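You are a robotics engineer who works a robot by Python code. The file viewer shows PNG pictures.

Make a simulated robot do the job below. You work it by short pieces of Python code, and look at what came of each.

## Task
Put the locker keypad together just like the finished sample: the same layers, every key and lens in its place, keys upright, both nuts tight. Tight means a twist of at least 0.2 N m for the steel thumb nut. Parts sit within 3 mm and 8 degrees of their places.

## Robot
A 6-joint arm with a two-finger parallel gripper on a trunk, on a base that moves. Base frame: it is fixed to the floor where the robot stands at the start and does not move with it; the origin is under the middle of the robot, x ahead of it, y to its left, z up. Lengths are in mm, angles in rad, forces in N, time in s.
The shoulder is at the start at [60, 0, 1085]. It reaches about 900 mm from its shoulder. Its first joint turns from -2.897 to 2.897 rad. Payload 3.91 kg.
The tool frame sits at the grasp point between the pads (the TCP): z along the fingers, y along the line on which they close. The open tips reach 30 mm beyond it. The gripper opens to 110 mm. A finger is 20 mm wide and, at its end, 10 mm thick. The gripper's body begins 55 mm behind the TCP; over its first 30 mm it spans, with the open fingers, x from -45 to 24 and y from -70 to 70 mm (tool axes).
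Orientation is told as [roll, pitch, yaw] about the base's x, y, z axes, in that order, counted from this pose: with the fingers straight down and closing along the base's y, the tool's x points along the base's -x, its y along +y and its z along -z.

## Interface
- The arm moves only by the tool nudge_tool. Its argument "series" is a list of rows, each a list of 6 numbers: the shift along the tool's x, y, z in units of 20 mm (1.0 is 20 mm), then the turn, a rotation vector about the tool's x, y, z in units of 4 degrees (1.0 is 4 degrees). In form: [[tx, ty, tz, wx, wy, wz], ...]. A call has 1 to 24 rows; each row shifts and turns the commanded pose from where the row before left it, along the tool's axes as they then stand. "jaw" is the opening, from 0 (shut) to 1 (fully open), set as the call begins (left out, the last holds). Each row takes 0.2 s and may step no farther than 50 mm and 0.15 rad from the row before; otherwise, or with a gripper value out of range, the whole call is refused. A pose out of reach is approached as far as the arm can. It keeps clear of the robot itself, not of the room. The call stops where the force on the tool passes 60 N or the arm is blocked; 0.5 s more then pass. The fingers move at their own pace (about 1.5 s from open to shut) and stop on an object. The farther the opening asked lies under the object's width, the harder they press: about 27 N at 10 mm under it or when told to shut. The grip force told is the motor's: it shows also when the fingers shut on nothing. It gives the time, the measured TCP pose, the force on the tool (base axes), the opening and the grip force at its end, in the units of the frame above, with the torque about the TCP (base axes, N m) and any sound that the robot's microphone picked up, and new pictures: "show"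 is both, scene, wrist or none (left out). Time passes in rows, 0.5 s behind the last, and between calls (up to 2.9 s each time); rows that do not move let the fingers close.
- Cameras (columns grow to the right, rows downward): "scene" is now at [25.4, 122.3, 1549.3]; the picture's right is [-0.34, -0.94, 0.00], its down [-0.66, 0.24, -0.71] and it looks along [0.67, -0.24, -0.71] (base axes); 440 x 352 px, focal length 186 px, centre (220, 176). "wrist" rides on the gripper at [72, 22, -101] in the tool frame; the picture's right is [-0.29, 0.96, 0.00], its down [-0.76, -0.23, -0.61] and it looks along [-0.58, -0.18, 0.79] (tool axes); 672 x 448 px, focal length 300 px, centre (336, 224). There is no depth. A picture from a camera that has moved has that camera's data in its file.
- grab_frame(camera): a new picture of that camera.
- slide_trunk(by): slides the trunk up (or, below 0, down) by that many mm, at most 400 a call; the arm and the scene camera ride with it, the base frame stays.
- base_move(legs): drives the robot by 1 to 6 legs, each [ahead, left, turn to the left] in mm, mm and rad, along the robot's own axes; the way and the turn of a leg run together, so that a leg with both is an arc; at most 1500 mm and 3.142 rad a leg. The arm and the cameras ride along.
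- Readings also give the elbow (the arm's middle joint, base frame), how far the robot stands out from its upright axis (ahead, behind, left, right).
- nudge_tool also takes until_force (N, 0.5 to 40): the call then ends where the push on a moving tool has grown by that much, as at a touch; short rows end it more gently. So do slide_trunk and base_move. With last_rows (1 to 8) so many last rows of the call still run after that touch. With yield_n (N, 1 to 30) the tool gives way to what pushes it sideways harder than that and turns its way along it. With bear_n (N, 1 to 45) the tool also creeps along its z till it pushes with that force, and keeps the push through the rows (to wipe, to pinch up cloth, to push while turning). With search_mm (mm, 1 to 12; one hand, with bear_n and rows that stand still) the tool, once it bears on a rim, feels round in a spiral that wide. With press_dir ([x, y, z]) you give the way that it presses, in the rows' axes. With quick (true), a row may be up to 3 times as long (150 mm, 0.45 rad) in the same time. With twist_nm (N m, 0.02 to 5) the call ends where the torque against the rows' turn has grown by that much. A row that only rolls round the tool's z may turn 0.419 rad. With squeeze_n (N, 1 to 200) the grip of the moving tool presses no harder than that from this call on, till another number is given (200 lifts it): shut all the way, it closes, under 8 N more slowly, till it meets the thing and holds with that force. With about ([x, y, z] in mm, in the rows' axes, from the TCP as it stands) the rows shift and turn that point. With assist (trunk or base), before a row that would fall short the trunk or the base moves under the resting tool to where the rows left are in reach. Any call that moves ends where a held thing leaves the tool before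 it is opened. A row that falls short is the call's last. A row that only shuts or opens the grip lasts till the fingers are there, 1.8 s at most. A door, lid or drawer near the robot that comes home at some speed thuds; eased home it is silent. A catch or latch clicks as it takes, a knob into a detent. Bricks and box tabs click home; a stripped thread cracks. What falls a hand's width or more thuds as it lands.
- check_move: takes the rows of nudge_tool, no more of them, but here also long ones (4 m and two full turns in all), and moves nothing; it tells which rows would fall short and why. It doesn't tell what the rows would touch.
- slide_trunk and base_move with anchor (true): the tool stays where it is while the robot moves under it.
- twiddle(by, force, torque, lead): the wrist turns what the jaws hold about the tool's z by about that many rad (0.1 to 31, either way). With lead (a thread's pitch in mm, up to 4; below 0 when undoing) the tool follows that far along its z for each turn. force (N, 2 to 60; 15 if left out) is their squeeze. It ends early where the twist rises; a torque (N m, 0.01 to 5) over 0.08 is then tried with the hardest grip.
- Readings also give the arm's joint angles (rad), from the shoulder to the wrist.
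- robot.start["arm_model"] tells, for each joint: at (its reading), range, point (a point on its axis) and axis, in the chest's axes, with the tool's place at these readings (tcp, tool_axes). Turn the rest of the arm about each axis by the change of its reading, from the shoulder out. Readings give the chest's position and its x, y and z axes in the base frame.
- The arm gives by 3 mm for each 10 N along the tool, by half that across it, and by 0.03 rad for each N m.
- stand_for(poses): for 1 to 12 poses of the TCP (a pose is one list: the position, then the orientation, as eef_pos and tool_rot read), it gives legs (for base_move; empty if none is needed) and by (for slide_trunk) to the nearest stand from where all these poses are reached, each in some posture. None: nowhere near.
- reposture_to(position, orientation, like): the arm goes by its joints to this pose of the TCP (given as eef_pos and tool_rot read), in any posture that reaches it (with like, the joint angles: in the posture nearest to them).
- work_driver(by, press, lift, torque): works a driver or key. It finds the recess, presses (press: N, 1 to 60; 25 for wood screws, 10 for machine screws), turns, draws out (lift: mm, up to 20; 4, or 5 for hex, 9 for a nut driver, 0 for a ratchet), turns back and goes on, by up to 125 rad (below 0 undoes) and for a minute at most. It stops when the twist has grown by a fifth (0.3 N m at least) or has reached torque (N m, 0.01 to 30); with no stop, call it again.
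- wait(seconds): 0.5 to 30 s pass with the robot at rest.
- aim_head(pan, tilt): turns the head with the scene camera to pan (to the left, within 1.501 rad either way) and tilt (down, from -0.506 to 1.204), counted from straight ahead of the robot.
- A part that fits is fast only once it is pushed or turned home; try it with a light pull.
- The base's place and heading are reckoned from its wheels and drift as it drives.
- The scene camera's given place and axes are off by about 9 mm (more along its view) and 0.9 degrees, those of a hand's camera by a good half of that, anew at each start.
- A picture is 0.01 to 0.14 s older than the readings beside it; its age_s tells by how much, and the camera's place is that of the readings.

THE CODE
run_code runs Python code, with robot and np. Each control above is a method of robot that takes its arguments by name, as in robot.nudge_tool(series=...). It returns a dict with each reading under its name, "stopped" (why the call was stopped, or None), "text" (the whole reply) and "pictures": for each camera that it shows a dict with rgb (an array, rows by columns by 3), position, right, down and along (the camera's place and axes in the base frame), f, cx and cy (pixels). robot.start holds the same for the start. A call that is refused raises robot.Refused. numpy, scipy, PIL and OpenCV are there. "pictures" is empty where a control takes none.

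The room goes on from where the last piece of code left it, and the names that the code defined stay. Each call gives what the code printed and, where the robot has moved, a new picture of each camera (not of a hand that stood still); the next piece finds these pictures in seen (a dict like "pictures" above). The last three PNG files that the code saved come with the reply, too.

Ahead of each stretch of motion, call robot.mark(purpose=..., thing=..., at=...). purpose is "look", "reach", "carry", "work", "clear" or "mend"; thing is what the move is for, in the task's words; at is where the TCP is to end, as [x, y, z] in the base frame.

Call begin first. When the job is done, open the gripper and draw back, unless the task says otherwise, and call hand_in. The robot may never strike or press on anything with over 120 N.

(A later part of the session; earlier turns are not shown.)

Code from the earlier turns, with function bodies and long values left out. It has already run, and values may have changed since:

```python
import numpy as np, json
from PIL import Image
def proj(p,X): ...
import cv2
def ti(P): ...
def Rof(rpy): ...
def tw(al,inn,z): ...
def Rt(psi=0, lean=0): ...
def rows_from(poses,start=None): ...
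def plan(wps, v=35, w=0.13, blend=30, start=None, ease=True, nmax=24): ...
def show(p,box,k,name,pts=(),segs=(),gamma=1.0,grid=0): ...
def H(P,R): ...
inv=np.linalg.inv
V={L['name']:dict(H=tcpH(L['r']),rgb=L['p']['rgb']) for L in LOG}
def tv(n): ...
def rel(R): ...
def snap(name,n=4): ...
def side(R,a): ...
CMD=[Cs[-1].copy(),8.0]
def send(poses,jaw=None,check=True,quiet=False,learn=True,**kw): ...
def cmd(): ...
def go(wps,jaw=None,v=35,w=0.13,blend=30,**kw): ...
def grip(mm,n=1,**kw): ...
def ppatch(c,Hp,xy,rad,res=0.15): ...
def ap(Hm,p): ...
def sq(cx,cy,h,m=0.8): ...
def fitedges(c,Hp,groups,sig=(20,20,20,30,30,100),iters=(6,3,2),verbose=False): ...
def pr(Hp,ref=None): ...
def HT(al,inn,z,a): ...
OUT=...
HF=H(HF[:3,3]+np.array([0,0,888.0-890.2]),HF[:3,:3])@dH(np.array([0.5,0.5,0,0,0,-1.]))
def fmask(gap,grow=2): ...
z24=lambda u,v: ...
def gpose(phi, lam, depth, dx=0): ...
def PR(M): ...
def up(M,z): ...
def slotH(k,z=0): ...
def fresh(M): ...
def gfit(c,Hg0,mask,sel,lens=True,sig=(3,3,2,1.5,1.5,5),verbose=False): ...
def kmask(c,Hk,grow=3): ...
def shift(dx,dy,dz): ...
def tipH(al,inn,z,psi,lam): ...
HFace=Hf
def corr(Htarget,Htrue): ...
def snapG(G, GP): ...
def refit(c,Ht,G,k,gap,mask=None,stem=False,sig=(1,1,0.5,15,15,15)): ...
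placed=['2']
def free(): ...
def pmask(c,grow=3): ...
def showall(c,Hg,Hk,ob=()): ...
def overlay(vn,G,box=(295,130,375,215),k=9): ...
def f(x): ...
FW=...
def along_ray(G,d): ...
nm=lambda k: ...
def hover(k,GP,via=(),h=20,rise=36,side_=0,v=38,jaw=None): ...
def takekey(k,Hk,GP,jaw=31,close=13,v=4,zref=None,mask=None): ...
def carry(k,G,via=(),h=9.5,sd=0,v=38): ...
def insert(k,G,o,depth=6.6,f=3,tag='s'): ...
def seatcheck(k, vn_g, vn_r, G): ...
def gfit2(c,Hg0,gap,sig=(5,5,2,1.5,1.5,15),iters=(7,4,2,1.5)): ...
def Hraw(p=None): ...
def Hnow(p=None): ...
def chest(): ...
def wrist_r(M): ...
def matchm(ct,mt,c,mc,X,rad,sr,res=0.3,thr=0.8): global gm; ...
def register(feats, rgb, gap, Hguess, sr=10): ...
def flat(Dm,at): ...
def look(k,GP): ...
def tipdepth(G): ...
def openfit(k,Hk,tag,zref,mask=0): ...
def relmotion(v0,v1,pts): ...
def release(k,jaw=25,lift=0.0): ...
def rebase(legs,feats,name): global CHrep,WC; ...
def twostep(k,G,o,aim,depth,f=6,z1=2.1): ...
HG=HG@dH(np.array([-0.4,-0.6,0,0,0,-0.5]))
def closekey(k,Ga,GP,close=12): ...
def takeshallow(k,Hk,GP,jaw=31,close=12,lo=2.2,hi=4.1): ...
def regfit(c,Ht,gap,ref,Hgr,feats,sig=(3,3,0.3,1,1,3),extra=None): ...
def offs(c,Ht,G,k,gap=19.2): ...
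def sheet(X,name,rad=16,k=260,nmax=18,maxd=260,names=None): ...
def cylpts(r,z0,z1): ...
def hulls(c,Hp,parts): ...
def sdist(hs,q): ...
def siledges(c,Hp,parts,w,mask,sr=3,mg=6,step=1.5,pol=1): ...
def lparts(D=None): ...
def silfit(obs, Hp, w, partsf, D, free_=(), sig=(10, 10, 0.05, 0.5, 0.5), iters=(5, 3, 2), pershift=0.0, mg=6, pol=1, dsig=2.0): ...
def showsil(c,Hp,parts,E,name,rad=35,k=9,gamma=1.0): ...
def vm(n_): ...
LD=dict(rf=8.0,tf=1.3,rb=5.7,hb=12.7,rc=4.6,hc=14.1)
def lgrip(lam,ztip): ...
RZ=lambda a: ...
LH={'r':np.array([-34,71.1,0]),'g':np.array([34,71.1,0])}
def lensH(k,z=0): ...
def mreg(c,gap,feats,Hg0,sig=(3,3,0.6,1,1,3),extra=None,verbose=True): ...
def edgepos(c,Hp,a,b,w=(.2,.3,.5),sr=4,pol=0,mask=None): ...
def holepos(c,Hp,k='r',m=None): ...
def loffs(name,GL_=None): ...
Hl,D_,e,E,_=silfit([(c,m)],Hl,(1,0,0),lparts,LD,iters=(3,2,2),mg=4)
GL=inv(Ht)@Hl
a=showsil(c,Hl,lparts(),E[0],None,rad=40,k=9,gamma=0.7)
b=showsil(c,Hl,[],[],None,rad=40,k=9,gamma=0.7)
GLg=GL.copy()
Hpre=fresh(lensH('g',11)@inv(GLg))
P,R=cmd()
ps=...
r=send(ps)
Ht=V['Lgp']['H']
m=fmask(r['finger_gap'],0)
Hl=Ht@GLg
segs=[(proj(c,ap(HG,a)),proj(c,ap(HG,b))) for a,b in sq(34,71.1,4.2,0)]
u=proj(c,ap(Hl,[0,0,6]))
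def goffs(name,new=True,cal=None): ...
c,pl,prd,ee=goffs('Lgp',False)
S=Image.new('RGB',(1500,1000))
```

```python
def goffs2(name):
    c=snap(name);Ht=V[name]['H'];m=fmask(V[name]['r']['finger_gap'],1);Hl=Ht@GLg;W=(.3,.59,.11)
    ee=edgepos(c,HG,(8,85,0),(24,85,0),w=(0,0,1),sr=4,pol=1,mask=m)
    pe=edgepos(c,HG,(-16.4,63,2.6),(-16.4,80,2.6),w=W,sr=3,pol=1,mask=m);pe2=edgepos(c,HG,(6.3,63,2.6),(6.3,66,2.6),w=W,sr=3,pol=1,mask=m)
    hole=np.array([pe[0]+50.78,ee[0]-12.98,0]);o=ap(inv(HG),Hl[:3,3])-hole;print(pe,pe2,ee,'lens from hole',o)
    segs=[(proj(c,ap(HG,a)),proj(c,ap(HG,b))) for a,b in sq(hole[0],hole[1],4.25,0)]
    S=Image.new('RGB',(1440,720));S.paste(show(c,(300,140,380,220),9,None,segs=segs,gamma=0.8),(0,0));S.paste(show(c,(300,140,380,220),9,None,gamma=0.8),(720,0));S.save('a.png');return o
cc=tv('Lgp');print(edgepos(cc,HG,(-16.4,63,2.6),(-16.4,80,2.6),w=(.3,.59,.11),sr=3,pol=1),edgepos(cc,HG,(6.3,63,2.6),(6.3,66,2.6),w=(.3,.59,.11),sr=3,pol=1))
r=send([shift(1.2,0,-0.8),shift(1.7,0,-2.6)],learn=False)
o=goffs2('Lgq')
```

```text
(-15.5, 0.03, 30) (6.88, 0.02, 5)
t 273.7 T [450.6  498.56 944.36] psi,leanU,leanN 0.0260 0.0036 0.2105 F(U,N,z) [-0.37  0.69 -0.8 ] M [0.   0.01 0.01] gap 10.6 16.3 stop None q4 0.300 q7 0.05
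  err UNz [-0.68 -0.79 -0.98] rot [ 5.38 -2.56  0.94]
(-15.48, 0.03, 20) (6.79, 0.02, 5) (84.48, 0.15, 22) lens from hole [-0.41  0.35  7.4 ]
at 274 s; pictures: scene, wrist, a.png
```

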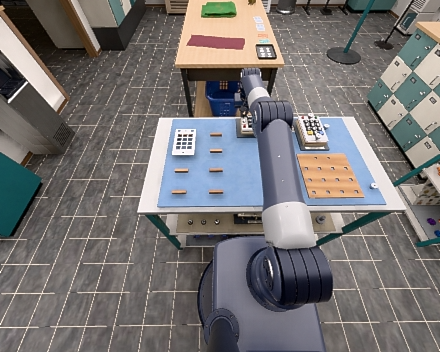

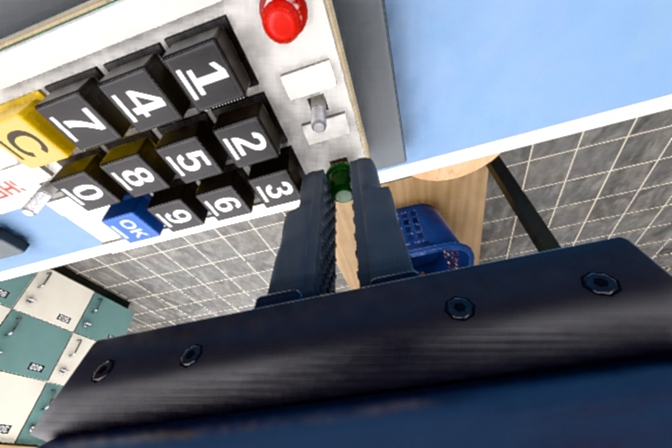

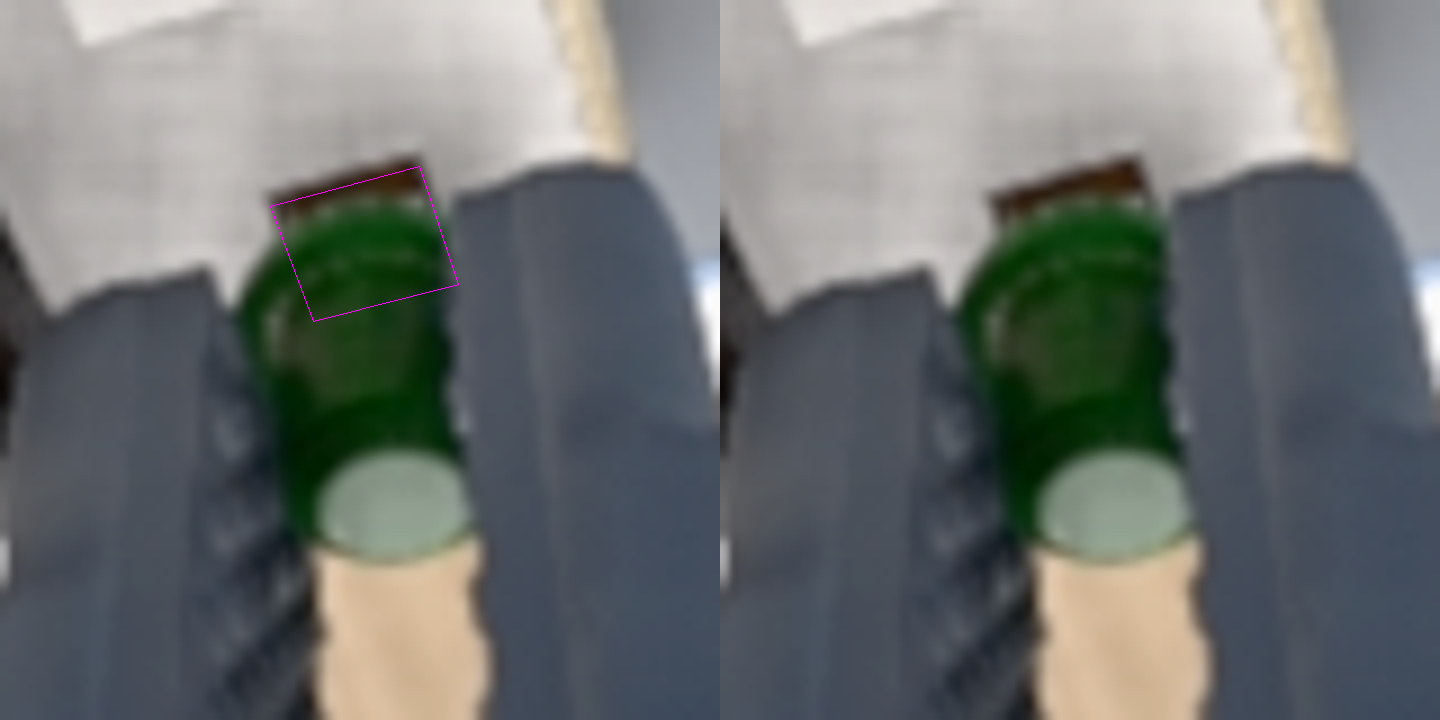

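```python
def goffs2(name):
    c=snap(name);Ht=V[name]['H'];m=fmask(V[name]['r']['finger_gap'],1);Hl=Ht@GLg;W=(.3,.59,.11)
    ee=edgepos(c,HG,(8,85,0),(24,85,0),w=(0,0,1),sr=4,pol=1,mask=m)
    pe=edgepos(c,HG,(-15.6,63,2.6),(-15.6,80,2.6),w=W,sr=3,pol=1,mask=m);pe2=edgepos(c,HG,(6.8,63,2.6),(6.8,66,2.6),w=W,sr=3,pol=1,mask=m)
    hole=np.array([pe[0]+50.05,ee[0]-12.98,0]);o=ap(inv(HG),Hl[:3,3])-hole;print(pe,pe2,ee,'lens from hole',o)
    segs=[(proj(c,ap(HG,a)),proj(c,ap(HG,b))) for a,b in sq(hole[0],hole[1],4.25,0)]
    S=Image.new('RGB',(1440,720));S.paste(show(c,(300,140,380,220),9,None,segs=segs,gamma=0.8),(0,0));S.paste(show(c,(300,140,380,220),9,None,gamma=0.8),(720,0));S.save('a.png');return o
r=send([shift(-0.15,-0.15,z) for z in(-0.8,-2.2,-3.8,-5.4,-6.6,-7.3)],learn=False,until_force=5)
o=goffs2('Lgs')
```

```text
t 275.8 T [450.87 498.13 938.11] psi,leanU,leanN 0.0250 0.0016 0.2094 F(U,N,z) [-2.02 -0.42  2.1 ] M [0.01 0.07 0.  ] gap 10.6 16.3 stop stopped in row 6: the force on the tool changed by as much as was asked; the commanded pose now lies on the row's line, as far along as the tool got q4 0.298 q7 0.05
  | stopped in row 6: the force on the tool changed by as much as was asked; the commanded pose now lies on the row's line, as far along as the tool got
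(-15.35, 0.04, 32) (6.65, 0.03, 5) (84.85, 0.21, 22) lens from hole [-0.29 -0.21  1.15]
at 276 s; pictures: scene, wrist, a.png
```

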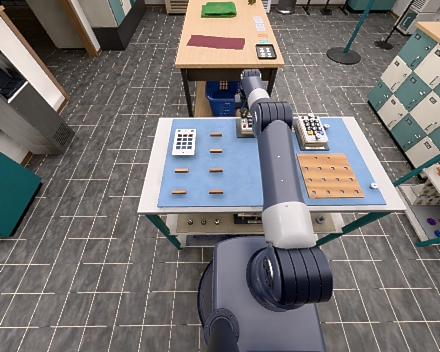

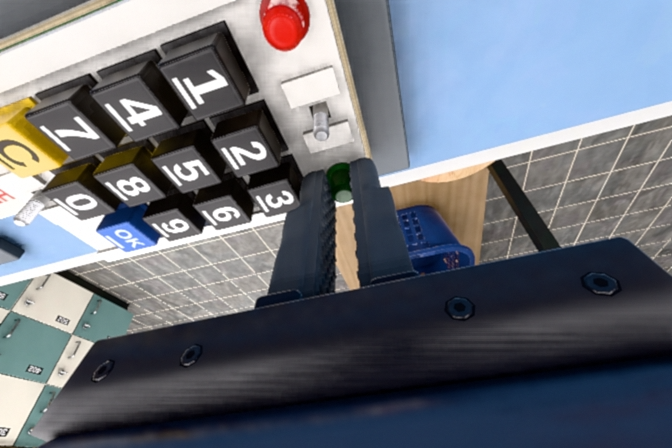

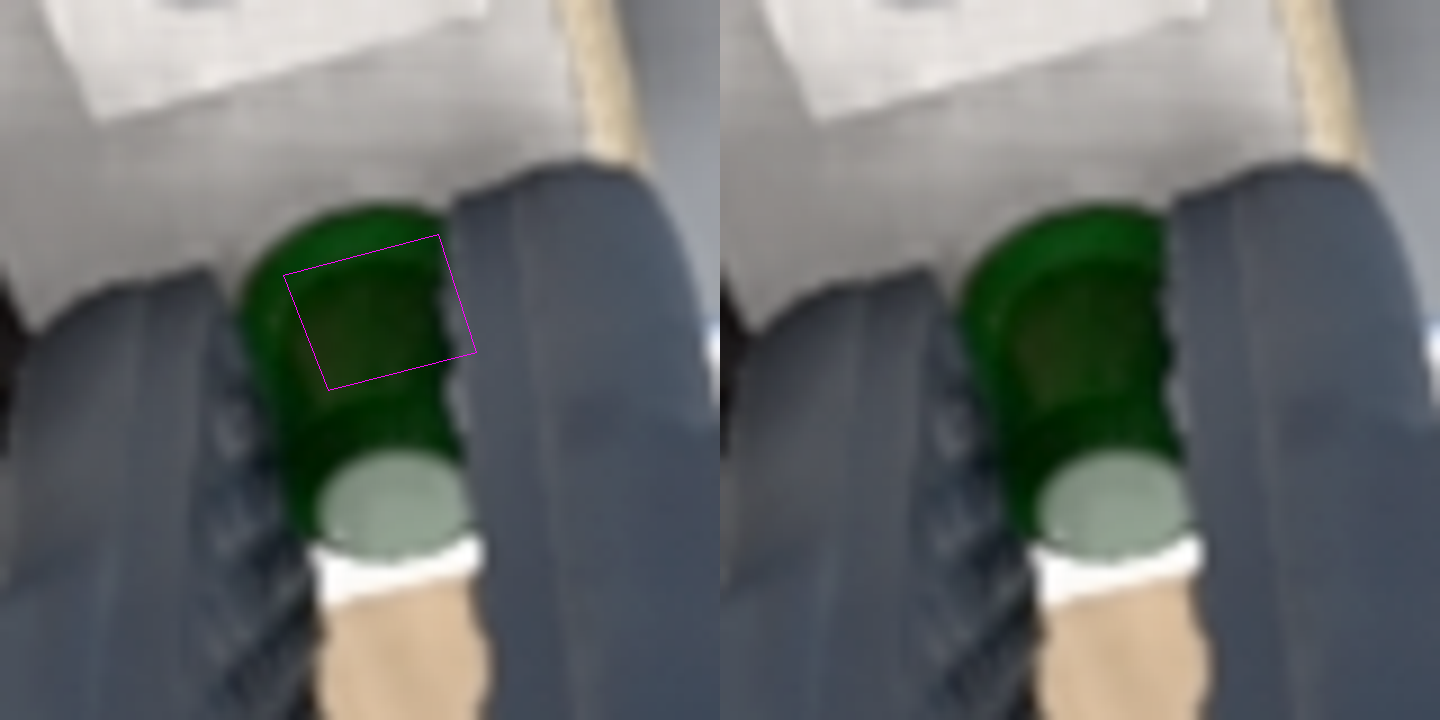

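```python
robot.mark(purpose="clear",thing="green lens",at=[*(cmd()[0]+[0,0,50])])
r=grip(16.5)
c=snap('Lgr');m=fmask(r['finger_gap'],1)
Hl,D_,e,E,_=silfit([(c,m)],lensH('g'),(1,0,0),lparts,LD,iters=(4,2,2),mg=8);print(ap(inv(HG),Hl[:3,3]),e,len(E[0]))
Hl2,D_,e,E2,_=silfit([(c,m)],lensH('g'),(1,0,0),lparts,LD,sig=(10,10,0.05,100,100),iters=(4,2,2),mg=8);print(pr(Hl2,HG),e,len(E[0]))
pe=edgepos(c,HG,(-15.6,63,2.6),(-15.6,80,2.6),w=(.3,.59,.11),sr=3,pol=1,mask=m);ee=edgepos(c,HG,(8,85,0),(24,85,0),w=(0,0,1),sr=4,pol=1,mask=m);print('hole',pe[0]+50.05,ee[0]-12.98)
showsil(c,Hl,lparts(),E[0],'a.png',rad=50,k=8,gamma=0.8);show(c,(0,0,400,280),3.5,'b.png')
placed.append('Lg')
```

```text
t 276.5 T [451.31 498.42 938.18] psi,leanU,leanN 0.0252 0.0031 0.2084 F(U,N,z) [-0.29 -0.45  0.2 ] M [ 0.01 -0.01  0.01] gap 16.9 0.1 stop None q4 0.293 q7 0.05
  | mean force: [-0.32, -0.24, 0.36]
  err UNz [0.45 0.3  0.07] rot [-1.01 -1.48 -0.14]
[35.38 71.48 -0.  ] 0.08444290027131274 55
[35.48 71.55  0.  ] rot [   18.49    11.51 -1570.69] 0.06985985894143454 55
hole 34.739999999999995 72.22
at 277 s; pictures: scene, wrist, a.png, b.png
```

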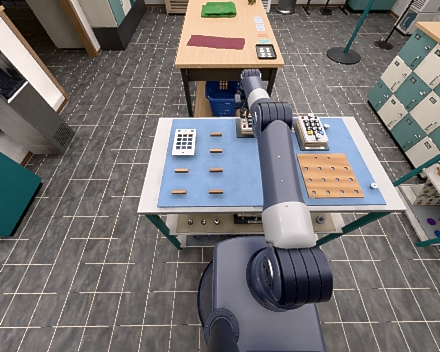

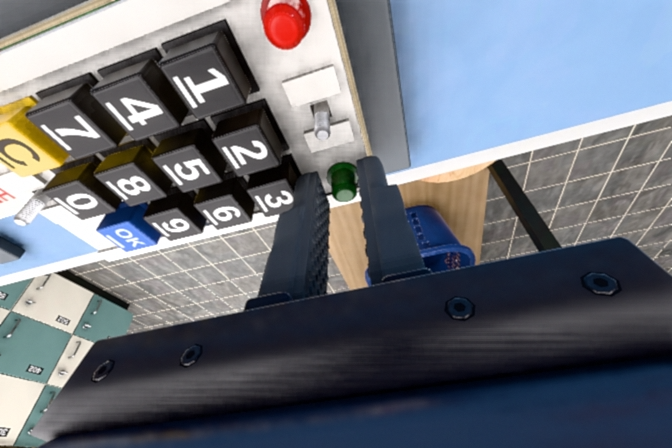

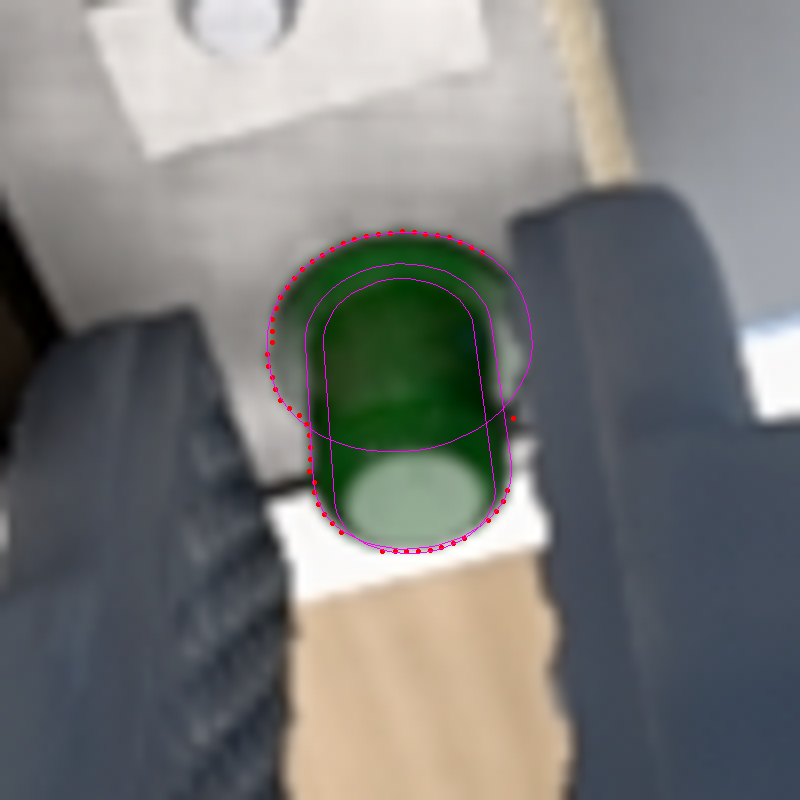

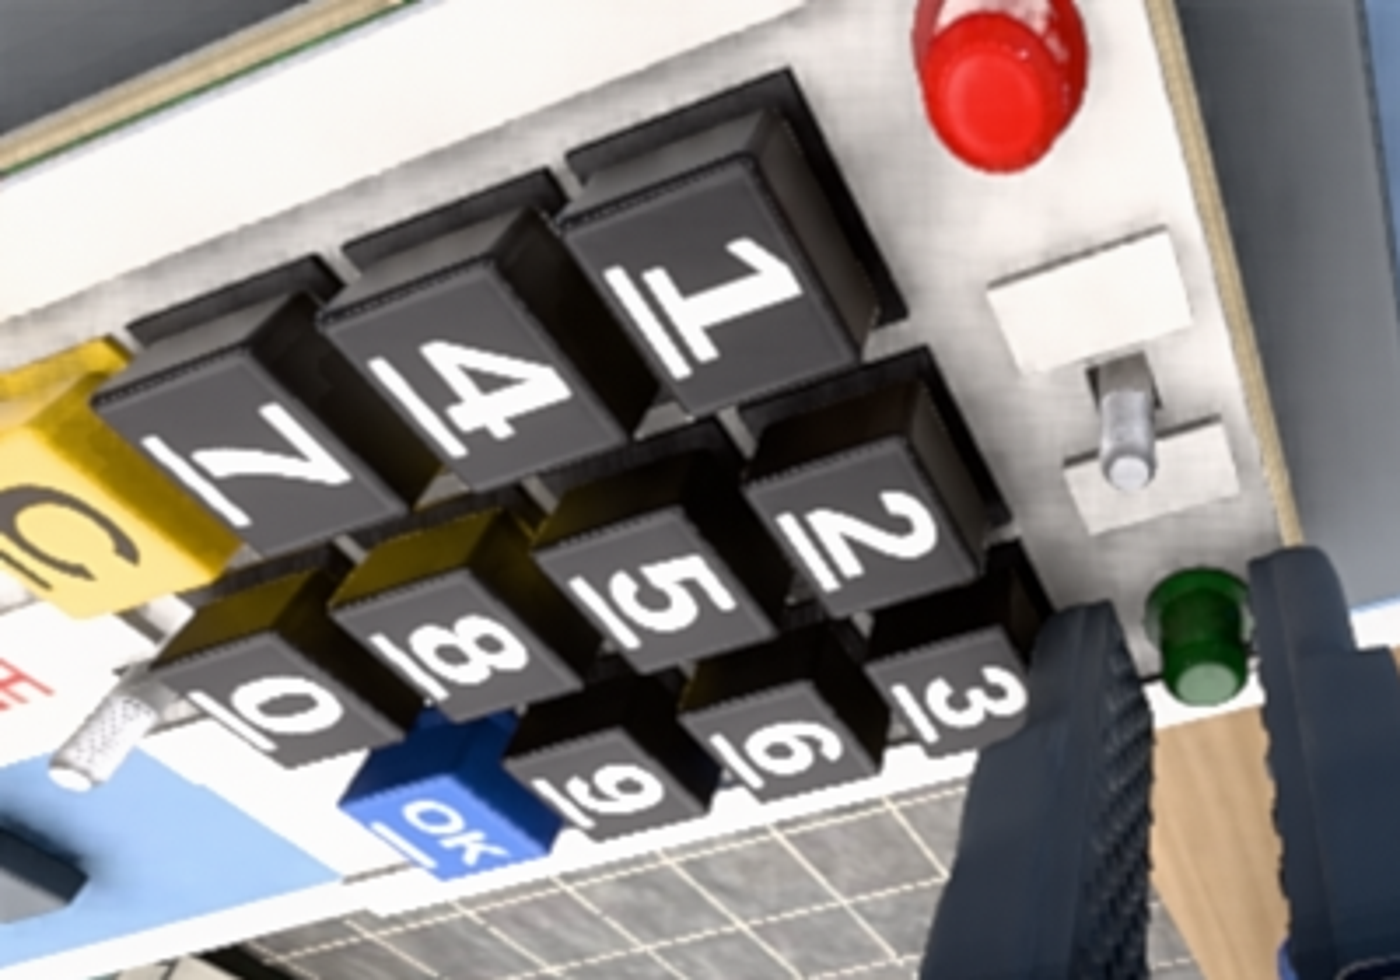

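```python
for n_ in['P1','P2','P3','P4','P5','P6','P7','P8','P9','O1','O2','O3','O4','O5','G1','G2','G3','G4','G5']:
    v=V[n_];r_=v.get('r') or {};print(n_,ti(v['H'][:3,3]).round(1),rel(v['H'][:3,:3]).round(3),r_.get('finger_gap'),r_.get('finger_force'),r_.get('wrist_force'),r_.get('stopped'))
print(pr(HFace),len(FW),OUT,FW[:4],FW[-8:])
S=Image.new('RGB',(1344,896))
for i,n_ in enumerate(['G1','G2','G3','G4']): S.paste(Image.fromarray(V[n_]['rgb']),(672*(i%2),448*(i//2)))
S.save('a.png')
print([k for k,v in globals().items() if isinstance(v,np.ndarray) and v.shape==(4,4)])
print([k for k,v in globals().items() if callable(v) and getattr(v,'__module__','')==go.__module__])
```

```text
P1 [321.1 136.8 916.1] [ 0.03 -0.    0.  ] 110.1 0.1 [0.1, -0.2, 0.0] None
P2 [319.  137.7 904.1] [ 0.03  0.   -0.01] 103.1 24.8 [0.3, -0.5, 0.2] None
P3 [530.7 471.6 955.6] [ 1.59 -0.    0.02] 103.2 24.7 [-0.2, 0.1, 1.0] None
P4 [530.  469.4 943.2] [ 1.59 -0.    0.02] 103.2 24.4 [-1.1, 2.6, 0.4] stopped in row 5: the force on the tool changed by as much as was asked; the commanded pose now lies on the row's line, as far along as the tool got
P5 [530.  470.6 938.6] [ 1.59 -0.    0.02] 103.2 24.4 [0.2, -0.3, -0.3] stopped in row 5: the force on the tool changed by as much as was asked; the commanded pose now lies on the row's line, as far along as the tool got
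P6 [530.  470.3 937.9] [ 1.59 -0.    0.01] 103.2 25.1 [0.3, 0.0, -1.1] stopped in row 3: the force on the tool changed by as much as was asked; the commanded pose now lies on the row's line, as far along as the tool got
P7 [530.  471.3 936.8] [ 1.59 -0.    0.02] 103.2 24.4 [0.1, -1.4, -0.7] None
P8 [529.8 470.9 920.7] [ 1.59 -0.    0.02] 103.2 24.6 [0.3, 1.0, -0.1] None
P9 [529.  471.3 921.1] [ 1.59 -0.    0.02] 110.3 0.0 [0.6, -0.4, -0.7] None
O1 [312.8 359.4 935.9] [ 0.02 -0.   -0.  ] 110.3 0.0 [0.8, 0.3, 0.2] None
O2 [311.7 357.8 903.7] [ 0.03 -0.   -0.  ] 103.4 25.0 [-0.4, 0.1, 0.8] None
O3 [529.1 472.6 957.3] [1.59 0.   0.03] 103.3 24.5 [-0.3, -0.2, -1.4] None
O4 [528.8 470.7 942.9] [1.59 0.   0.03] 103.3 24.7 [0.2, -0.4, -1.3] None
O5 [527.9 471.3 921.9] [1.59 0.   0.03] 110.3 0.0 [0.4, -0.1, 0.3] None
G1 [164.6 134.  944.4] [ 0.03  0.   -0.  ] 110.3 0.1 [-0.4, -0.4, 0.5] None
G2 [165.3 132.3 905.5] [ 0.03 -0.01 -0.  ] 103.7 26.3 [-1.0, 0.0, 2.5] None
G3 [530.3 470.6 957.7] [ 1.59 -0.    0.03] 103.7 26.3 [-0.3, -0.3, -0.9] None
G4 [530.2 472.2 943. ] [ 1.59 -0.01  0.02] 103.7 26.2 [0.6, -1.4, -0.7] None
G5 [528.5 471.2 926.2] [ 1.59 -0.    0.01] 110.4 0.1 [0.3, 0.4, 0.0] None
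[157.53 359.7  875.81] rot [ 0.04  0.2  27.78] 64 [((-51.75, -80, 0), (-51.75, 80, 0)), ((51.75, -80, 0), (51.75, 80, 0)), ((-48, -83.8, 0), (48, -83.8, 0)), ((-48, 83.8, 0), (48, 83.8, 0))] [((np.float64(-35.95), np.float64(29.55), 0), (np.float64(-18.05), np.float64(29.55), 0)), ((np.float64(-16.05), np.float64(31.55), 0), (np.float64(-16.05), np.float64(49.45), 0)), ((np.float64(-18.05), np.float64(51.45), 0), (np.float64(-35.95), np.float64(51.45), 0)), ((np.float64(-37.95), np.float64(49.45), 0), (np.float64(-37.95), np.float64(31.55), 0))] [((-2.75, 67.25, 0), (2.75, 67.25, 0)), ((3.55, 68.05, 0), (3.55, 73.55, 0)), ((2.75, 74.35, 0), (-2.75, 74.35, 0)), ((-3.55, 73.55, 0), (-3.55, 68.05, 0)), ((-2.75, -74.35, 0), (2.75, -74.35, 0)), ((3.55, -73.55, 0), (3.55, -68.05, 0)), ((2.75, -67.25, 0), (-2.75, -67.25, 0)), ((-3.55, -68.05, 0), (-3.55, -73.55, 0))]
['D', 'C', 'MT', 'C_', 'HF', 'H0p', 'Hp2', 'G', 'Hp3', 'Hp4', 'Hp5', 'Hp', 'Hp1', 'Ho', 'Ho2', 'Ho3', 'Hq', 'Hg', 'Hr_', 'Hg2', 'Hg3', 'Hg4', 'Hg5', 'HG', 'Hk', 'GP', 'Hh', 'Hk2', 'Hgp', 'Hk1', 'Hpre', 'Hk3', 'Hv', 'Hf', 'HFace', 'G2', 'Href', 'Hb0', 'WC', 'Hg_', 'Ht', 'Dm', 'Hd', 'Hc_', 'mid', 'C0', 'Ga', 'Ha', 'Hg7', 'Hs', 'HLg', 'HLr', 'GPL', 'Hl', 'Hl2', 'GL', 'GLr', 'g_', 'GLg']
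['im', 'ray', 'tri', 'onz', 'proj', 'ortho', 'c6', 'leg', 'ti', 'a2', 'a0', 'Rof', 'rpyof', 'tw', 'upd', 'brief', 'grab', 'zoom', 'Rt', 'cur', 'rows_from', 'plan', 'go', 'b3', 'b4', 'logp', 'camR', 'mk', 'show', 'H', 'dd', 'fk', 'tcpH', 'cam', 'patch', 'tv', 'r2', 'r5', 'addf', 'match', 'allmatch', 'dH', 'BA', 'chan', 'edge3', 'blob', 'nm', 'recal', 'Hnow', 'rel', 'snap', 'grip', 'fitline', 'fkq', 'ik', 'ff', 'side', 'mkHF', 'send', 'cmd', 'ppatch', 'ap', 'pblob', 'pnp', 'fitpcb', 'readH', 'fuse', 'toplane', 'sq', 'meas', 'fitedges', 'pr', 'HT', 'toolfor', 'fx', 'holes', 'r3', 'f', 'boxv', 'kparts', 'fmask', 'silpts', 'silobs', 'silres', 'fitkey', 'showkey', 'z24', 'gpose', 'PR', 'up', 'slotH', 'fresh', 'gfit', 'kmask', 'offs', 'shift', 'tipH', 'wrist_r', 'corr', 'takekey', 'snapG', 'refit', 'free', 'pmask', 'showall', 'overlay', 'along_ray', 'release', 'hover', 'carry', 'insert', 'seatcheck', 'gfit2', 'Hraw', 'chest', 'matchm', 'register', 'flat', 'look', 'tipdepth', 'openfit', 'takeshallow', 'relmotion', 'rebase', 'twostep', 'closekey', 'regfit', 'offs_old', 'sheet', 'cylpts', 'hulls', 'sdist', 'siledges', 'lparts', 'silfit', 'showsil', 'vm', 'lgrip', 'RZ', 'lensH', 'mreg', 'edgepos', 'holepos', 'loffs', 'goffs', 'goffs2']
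at 277 s; pictures: a.png
```

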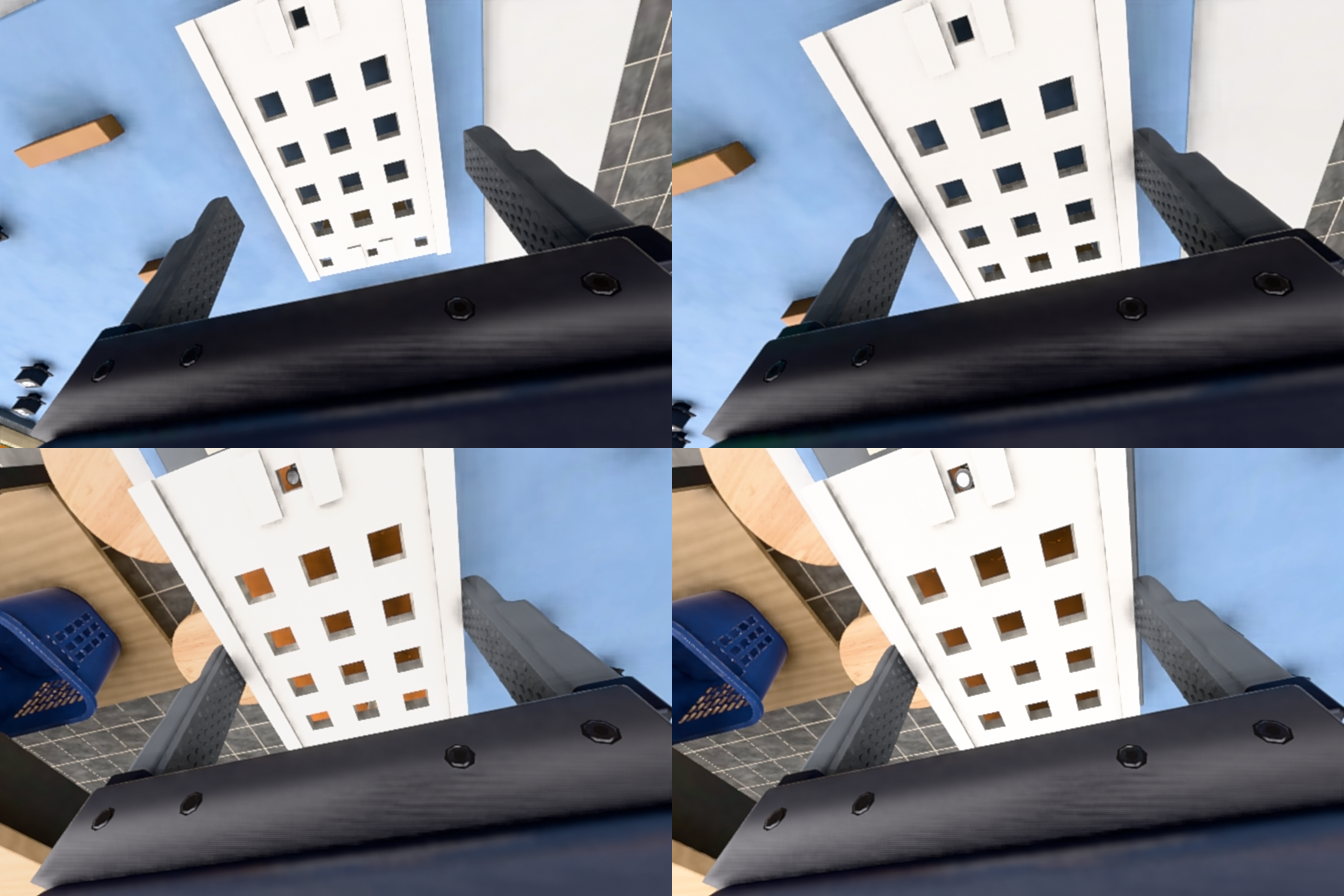

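```python
print(sheet(ap(HFace,[0,0,0]),'a.png',rad=100,k=260,maxd=420))
best=[]
for n_ in V:
    cc=tv(n_);u=proj(cc,ap(HFace,[51.8,0,0]));w=(ap(HFace,[51.8,0,0])-cc['position'])@cc['along']
    if w>0 and 10<u[0]<662 and 10<u[1]<340: best.append((round(w),n_,u.round()))
print(sorted(best,key=lambda t:t[0])[:8])
```

```text
Traceback (most recent call last):
  File "code140", line 2, in <module>
    print(sheet(ap(HFace,[0,0,0]),'a.png',rad=100,k=260,maxd=420))
          ~~~~~^^^^^^^^^^^^^^^^^^^^^^^^^^^^^^^^^^^^^^^^^^^^^^^^^^
  File "code116", line 20, in sheet
    S.save(name);return [o[1] for o in out]
    ~~~~~~^^^^^^
ValueError: cannot write empty image
at 277 s; pictures: none, as the robot has not moved
```

```python
best=[]
for n_ in V:
    cc=tv(n_)
    for p in([51.8,0,0],[0,-84,0],[0,84,0]):
        X=ap(HFace,p);u=proj(cc,X);w=(X-cc['position'])@cc['along']
        if w>0 and 10<u[0]<662 and 10<u[1]<340: best.append((round(np.linalg.norm(X-cc['position'])),n_,p,u.round().tolist()))
best.sort(key=lambda t:t[0]);print(best[:14])
ns=list(dict.fromkeys(b[1] for b in best))[:4]
S=Image.new('RGB',(1344,896))
for i,n_ in enumerate(ns): S.paste(Image.fromarray(V[n_]['rgb']),(672*(i%2),448*(i//2)))
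S.save('a.png');print(ns)
```

```text
[(102, 'kCa', [0, 84, 0], [260.0, 126.0]), (102, 'kCg', [0, 84, 0], [259.0, 126.0]), (116, 'kCh', [0, 84, 0], [266.0, 86.0]), (166, 'O2', [51.8, 0, 0], [584.0, 138.0]), (190, 'O1', [51.8, 0, 0], [545.0, 108.0]), (207, 'kCv', [0, 84, 0], [297.0, 132.0]), (242, 'O2', [0, 84, 0], [660.0, 255.0]), (259, 'O1', [0, 84, 0], [620.0, 215.0]), (265, 'G1', [0, -84, 0], [390.0, 303.0]), (279, 'P2', [0, -84, 0], [635.0, 313.0]), (286, 'P1', [0, -84, 0], [623.0, 295.0]), (342, 'W8', [51.8, 0, 0], [641.0, 116.0]), (343, 'W9', [0, -84, 0], [564.0, 228.0]), (387, 'W9', [51.8, 0, 0], [503.0, 297.0])]
['kCa', 'kCg', 'kCh', 'O2']
at 277 s; pictures: a.png
```

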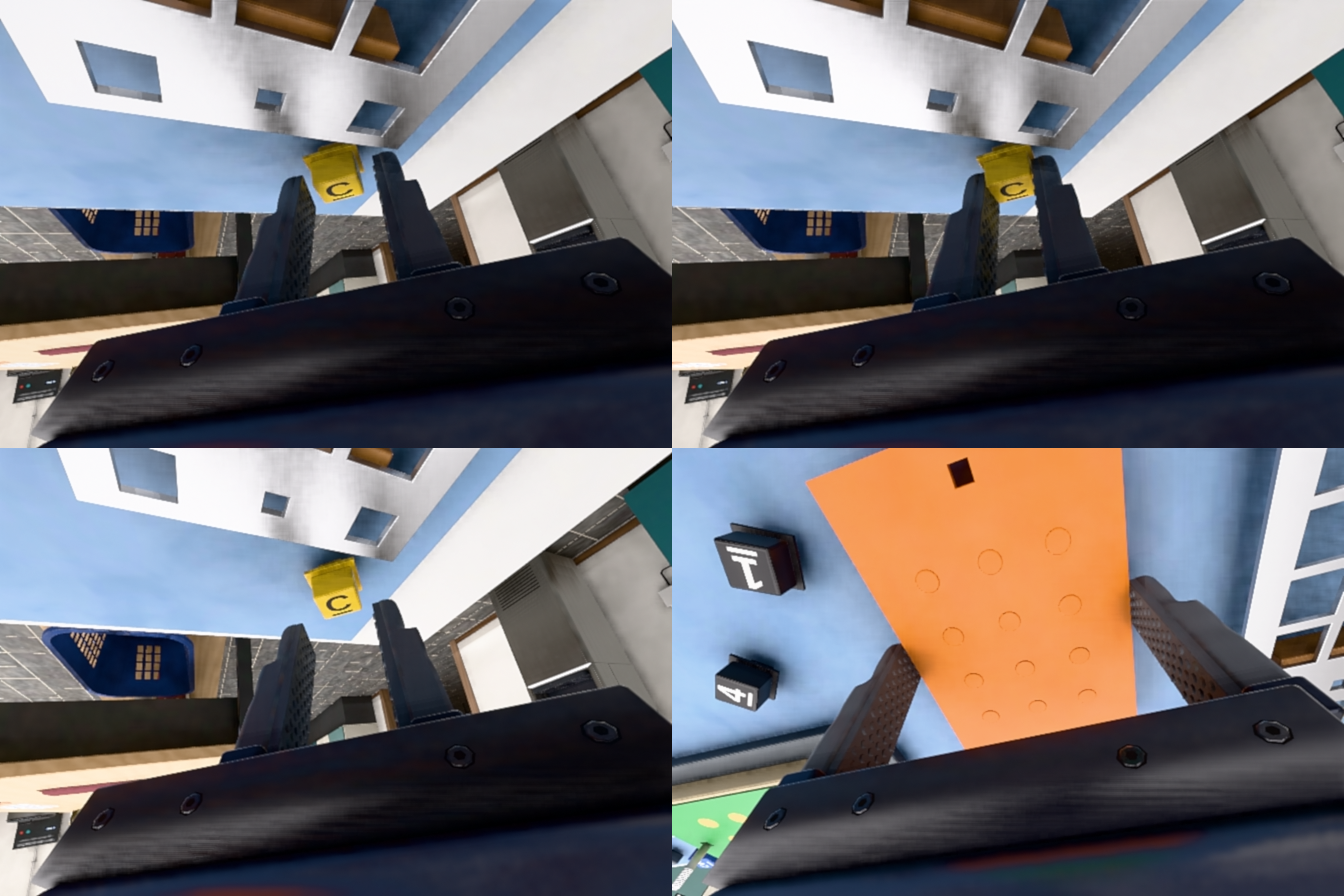

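```python
GPF=H(np.array([0,-6.5,30-3.6]),Rof([0,0,np.pi/2]))@H(np.array([0,0.45,0]),np.eye(3))
Hgp=fresh(HT(157.5,359.7,875.75,0.0278)@GPF);print(ti(Hgp[:3,3]),rel(Hgp[:3,:3]),wrist_r(Hgp))
P,R=cmd()
r=go([(P+[0,0,36],R)],v=18,quiet=True)
robot.mark(purpose="reach",thing="face plate",at=[*Hgp[:3,3]])
P,R=cmd()
r=go([(P+[0,0,12],R),PR(up(Hgp,62)),PR(up(Hgp,26))],v=34,w=0.14,blend=22,jaw=110)
c=snap('F1');m=fmask(r['finger_gap'],3)
def fitface(c,H0_,m,sig=(10,10,2,3,3,30),iters=(6,3,2),sel=None,verbose=False):
    return fitedges(c,H0_,[(OUT[:2],dict(step=4,pol=0,mask=m,mg=6)),(FW if sel is None else sel,dict(step=2,pol=1,mask=m,mg=6))],sig=sig,iters=iters,verbose=verbose)
Hf,e,n=fitface(c,HFace,m);print(pr(Hf),e,n)
show(c,(0,0,672,448),2.2,'a.png',segs=[(proj(c,ap(Hf,a)),proj(c,ap(Hf,b))) for a,b in FW+OUT])
```

```text
[157.23 353.19 902.15] [0.03 0.   0.  ] 673.9595681593062
t 280.8 T [156.54 353.51 927.36] psi,leanU,leanN 0.0295 0.0029 -0.0033 F(U,N,z) [ 0.71 -1.06  0.6 ] M [-0.01  0.02 -0.01] gap 109.9 0.0 stop None q4 0.393 q7 0.51
  err UNz [-0.69  0.32 -0.79] rot [-3.33 -2.92  1.72]
[158.3  358.71 875.89] rot [-1.1   0.37 31.23] 0.15428770332198938 1050
at 281 s; pictures: scene, wrist, a.png
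```

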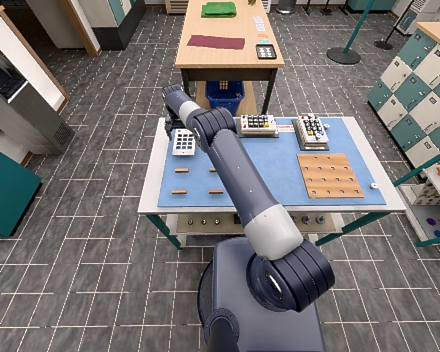

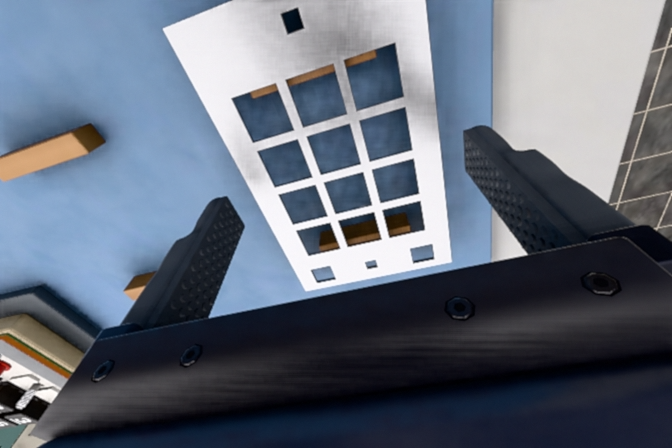

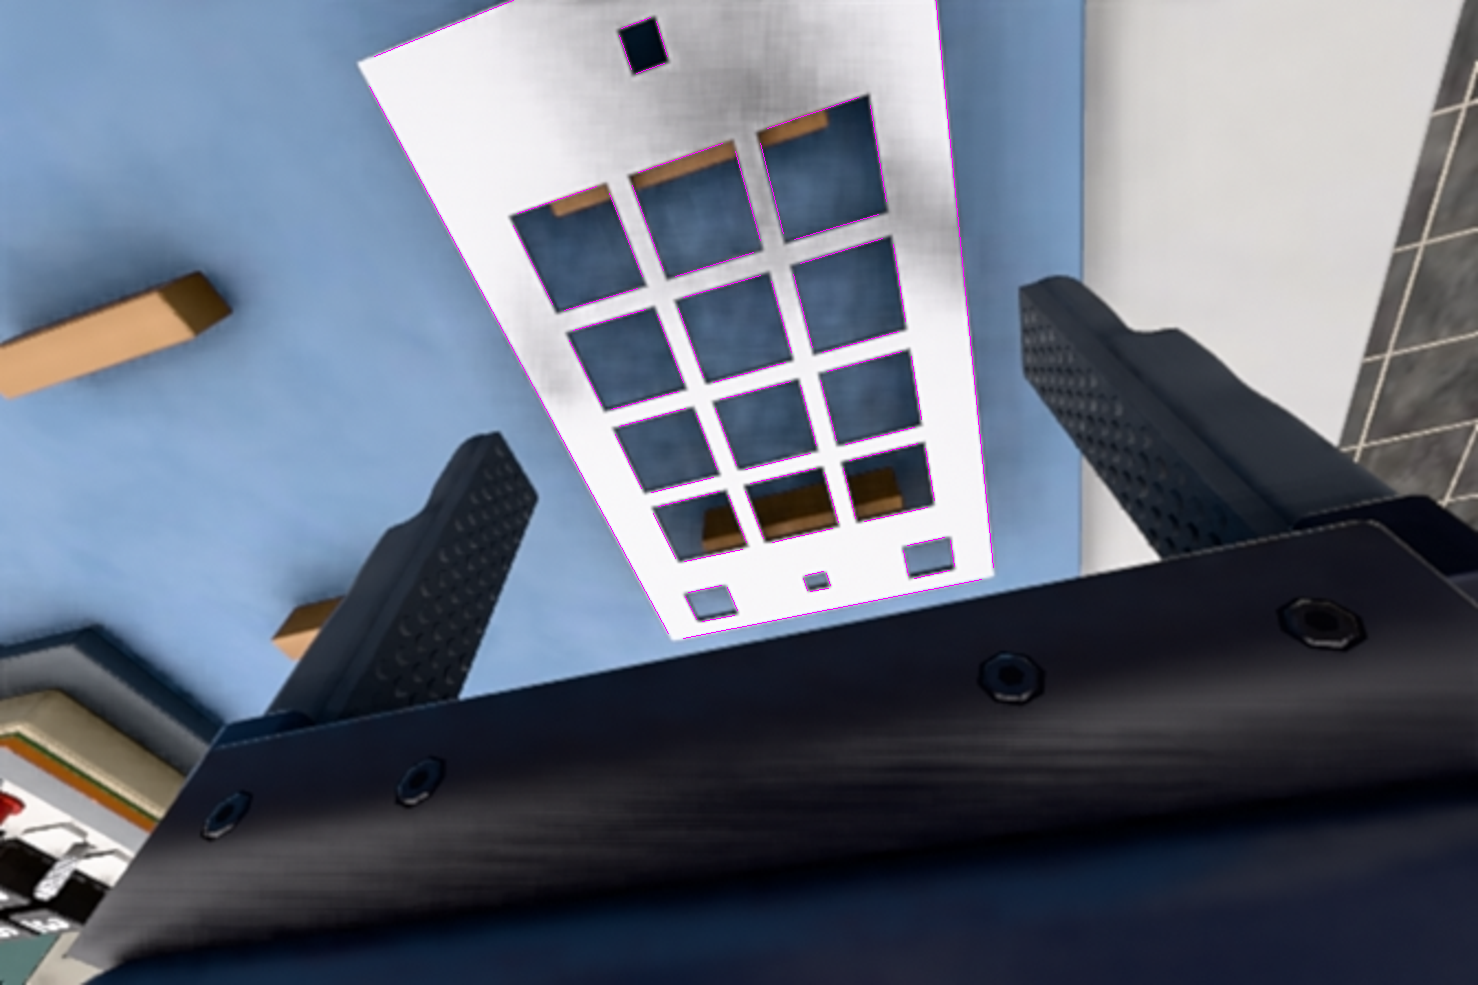

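```python
HFace=HT(158.3,358.7,875.85,0.0305)
GPF=H(np.array([0,-6.5,30-3.2]),Rof([0,0,np.pi/2]))@H(np.array([0,0.45,0]),np.eye(3))
Hc_=corr(HFace@GPF,V['F1']['H']);dz=CMD[0][2,3]-Hc_[2,3]
r=send(plan([PR(up(Hc_,dz*0.5)),PR(Hc_)],v=6,blend=3,start=cmd()),until_force=8)
c=snap('F2');m=fmask(r['finger_gap'],3);Hf,e,n=fitface(c,HFace,m);print(pr(Hf),e,n)
print('tips in face',ap(inv(Hf)@V['F2']['H'],[[0,55,30],[0,-55,30]]),pr(inv(V['F2']['H']@inv(GPF))@Hf,np.eye(4)))
```

```text
t 282.5 T [158.76 351.77 902.75] psi,leanU,leanN 0.0296 0.0040 -0.0031 F(U,N,z) [ 0.35 -0.78 -0.1 ] M [ 0.02 -0.   -0.01] gap 109.9 0.0 stop None q4 0.417 q7 0.50
  err UNz [ 0.25 -0.2  -0.43] rot [-5.3  -5.93  0.2 ]
[157.45 358.53 875.66] rot [-0.69  0.23 31.49] 0.19744953993768177 1053
tips in face [[-53.79  -6.79  -3.14]
 [ 56.21  -7.    -2.69]] [-1.66  0.38 -0.26] rot [2.52 4.12 1.94]
at 283 s; pictures: scene, wrist
```

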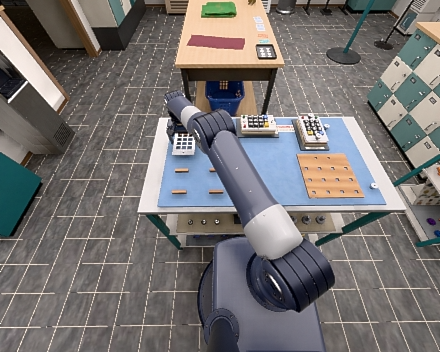

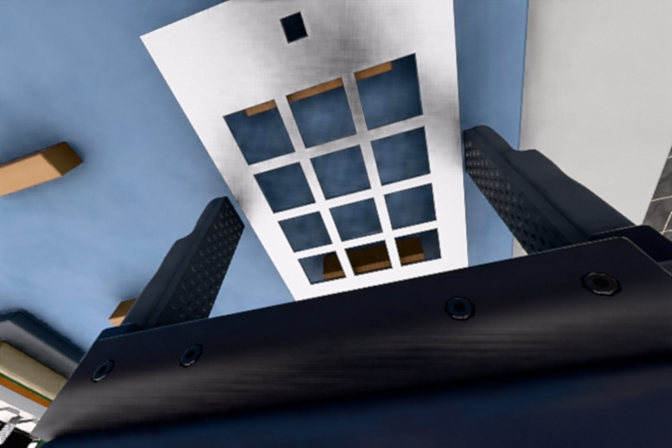

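```python
P,R=cmd()
r=send([(P+R@np.array([0,1.0,0.3]),R)]*3,jaw=94,check=False,learn=False)
c=snap('F3');m=fmask(r['finger_gap'],3);Hf,e,n=fitface(c,Hf,m);print(pr(Hf),e,n);GF=inv(V['F3']['H'])@Hf
g=r['finger_gap']/2;print('tips in face',ap(inv(GF),[[0,g,30],[0,-g,30]]),pr(GPF@GF,np.eye(4)))
show(c,(100,0,560,320),3,'a.png',segs=[(proj(c,ap(Hf,a)),proj(c,ap(Hf,b))) for a,b in FW+OUT])
```

```text
t 283.2 T [158.04 352.3  902.71] psi,leanU,leanN 0.0296 -0.0040 -0.0057 F(U,N,z) [-0.31 -0.04  0.  ] M [0.03 0.   0.  ] gap 102.9 25.3 stop None q4 0.421 q7 0.50
  | mean force: [-0.12, -0.17, 0.17]
  err UNz [ 0.47  0.41 -0.06] rot [-6.61  3.49  0.21]
[158.08 359.14 875.62] rot [-2.89  0.65 31.24] 0.1926522305671518 1036
tips in face [[-51.83  -6.91  -2.75]
 [ 51.07  -7.08  -3.1 ]] [-0.09  0.49 -0.25] rot [ 2.7  -3.48  1.62]
at 283 s; pictures: scene, wrist, a.png
```

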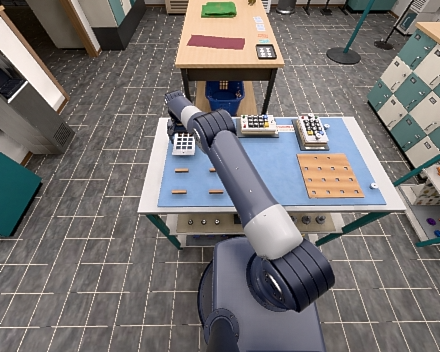

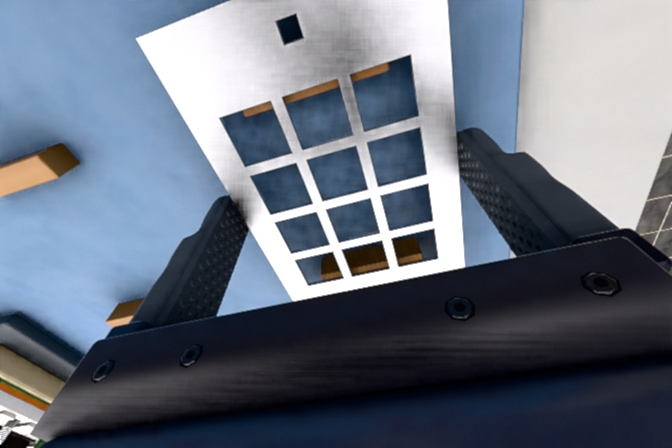

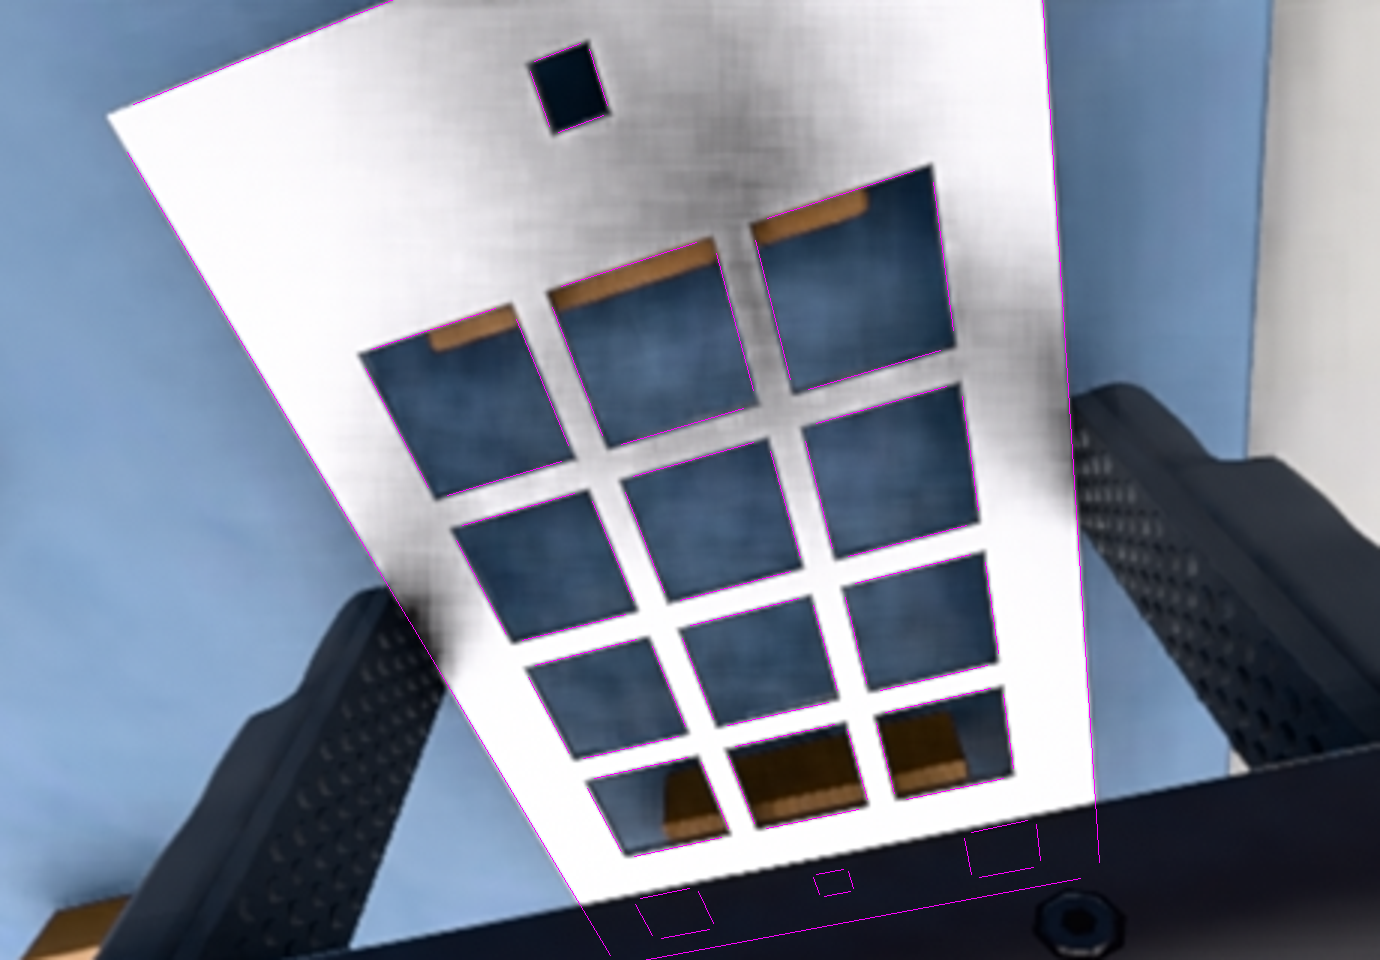

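```python
print(pr(HF),pr(HG),pr(HF,HG))
Hs=H(np.r_[HF[:2,3],926.5],side(HF[:3,:3],0.024))
Hpre=fresh(Hs@inv(GF));print(ti(Hpre[:3,3]),rel(Hpre[:3,:3]),wrist_r(Hpre),wrist_r(up(Hpre,26)),wrist_r(up(Hpre,-22)))
P,R=cmd()
mid=H(tw(350,405,982),Rt(0.85,0))
ps=[(P+[0,0,3],R),(P+[0,0,10],R)]+plan([(P+[0,0,70],R),PR(mid),PR(up(Hpre,26)),PR(Hpre)],v=32,w=0.135,blend=22,start=(P+[0,0,10],R))
print(len(ps),max(wrist_r(H(*p_)) for p_ in ps))
print(robot.check_move(series=rows_from(ps,cmd()))['text'])
```

```text
[522.92 471.92 888.  ] rot [   0.      0.   1589.39] [523.42 471.96 901.18] rot [   0.      0.   1590.49] [ -0.03   0.51 -13.18] rot [ 0.   0.  -1.1]
[529.83 471.11 953.56] [1.59 0.   0.02] 694.2474030372697 695.8507229234028 693.6494594895893
19 694.702895775608
every row is in reach
at 283 s; pictures: scene, wrist
```

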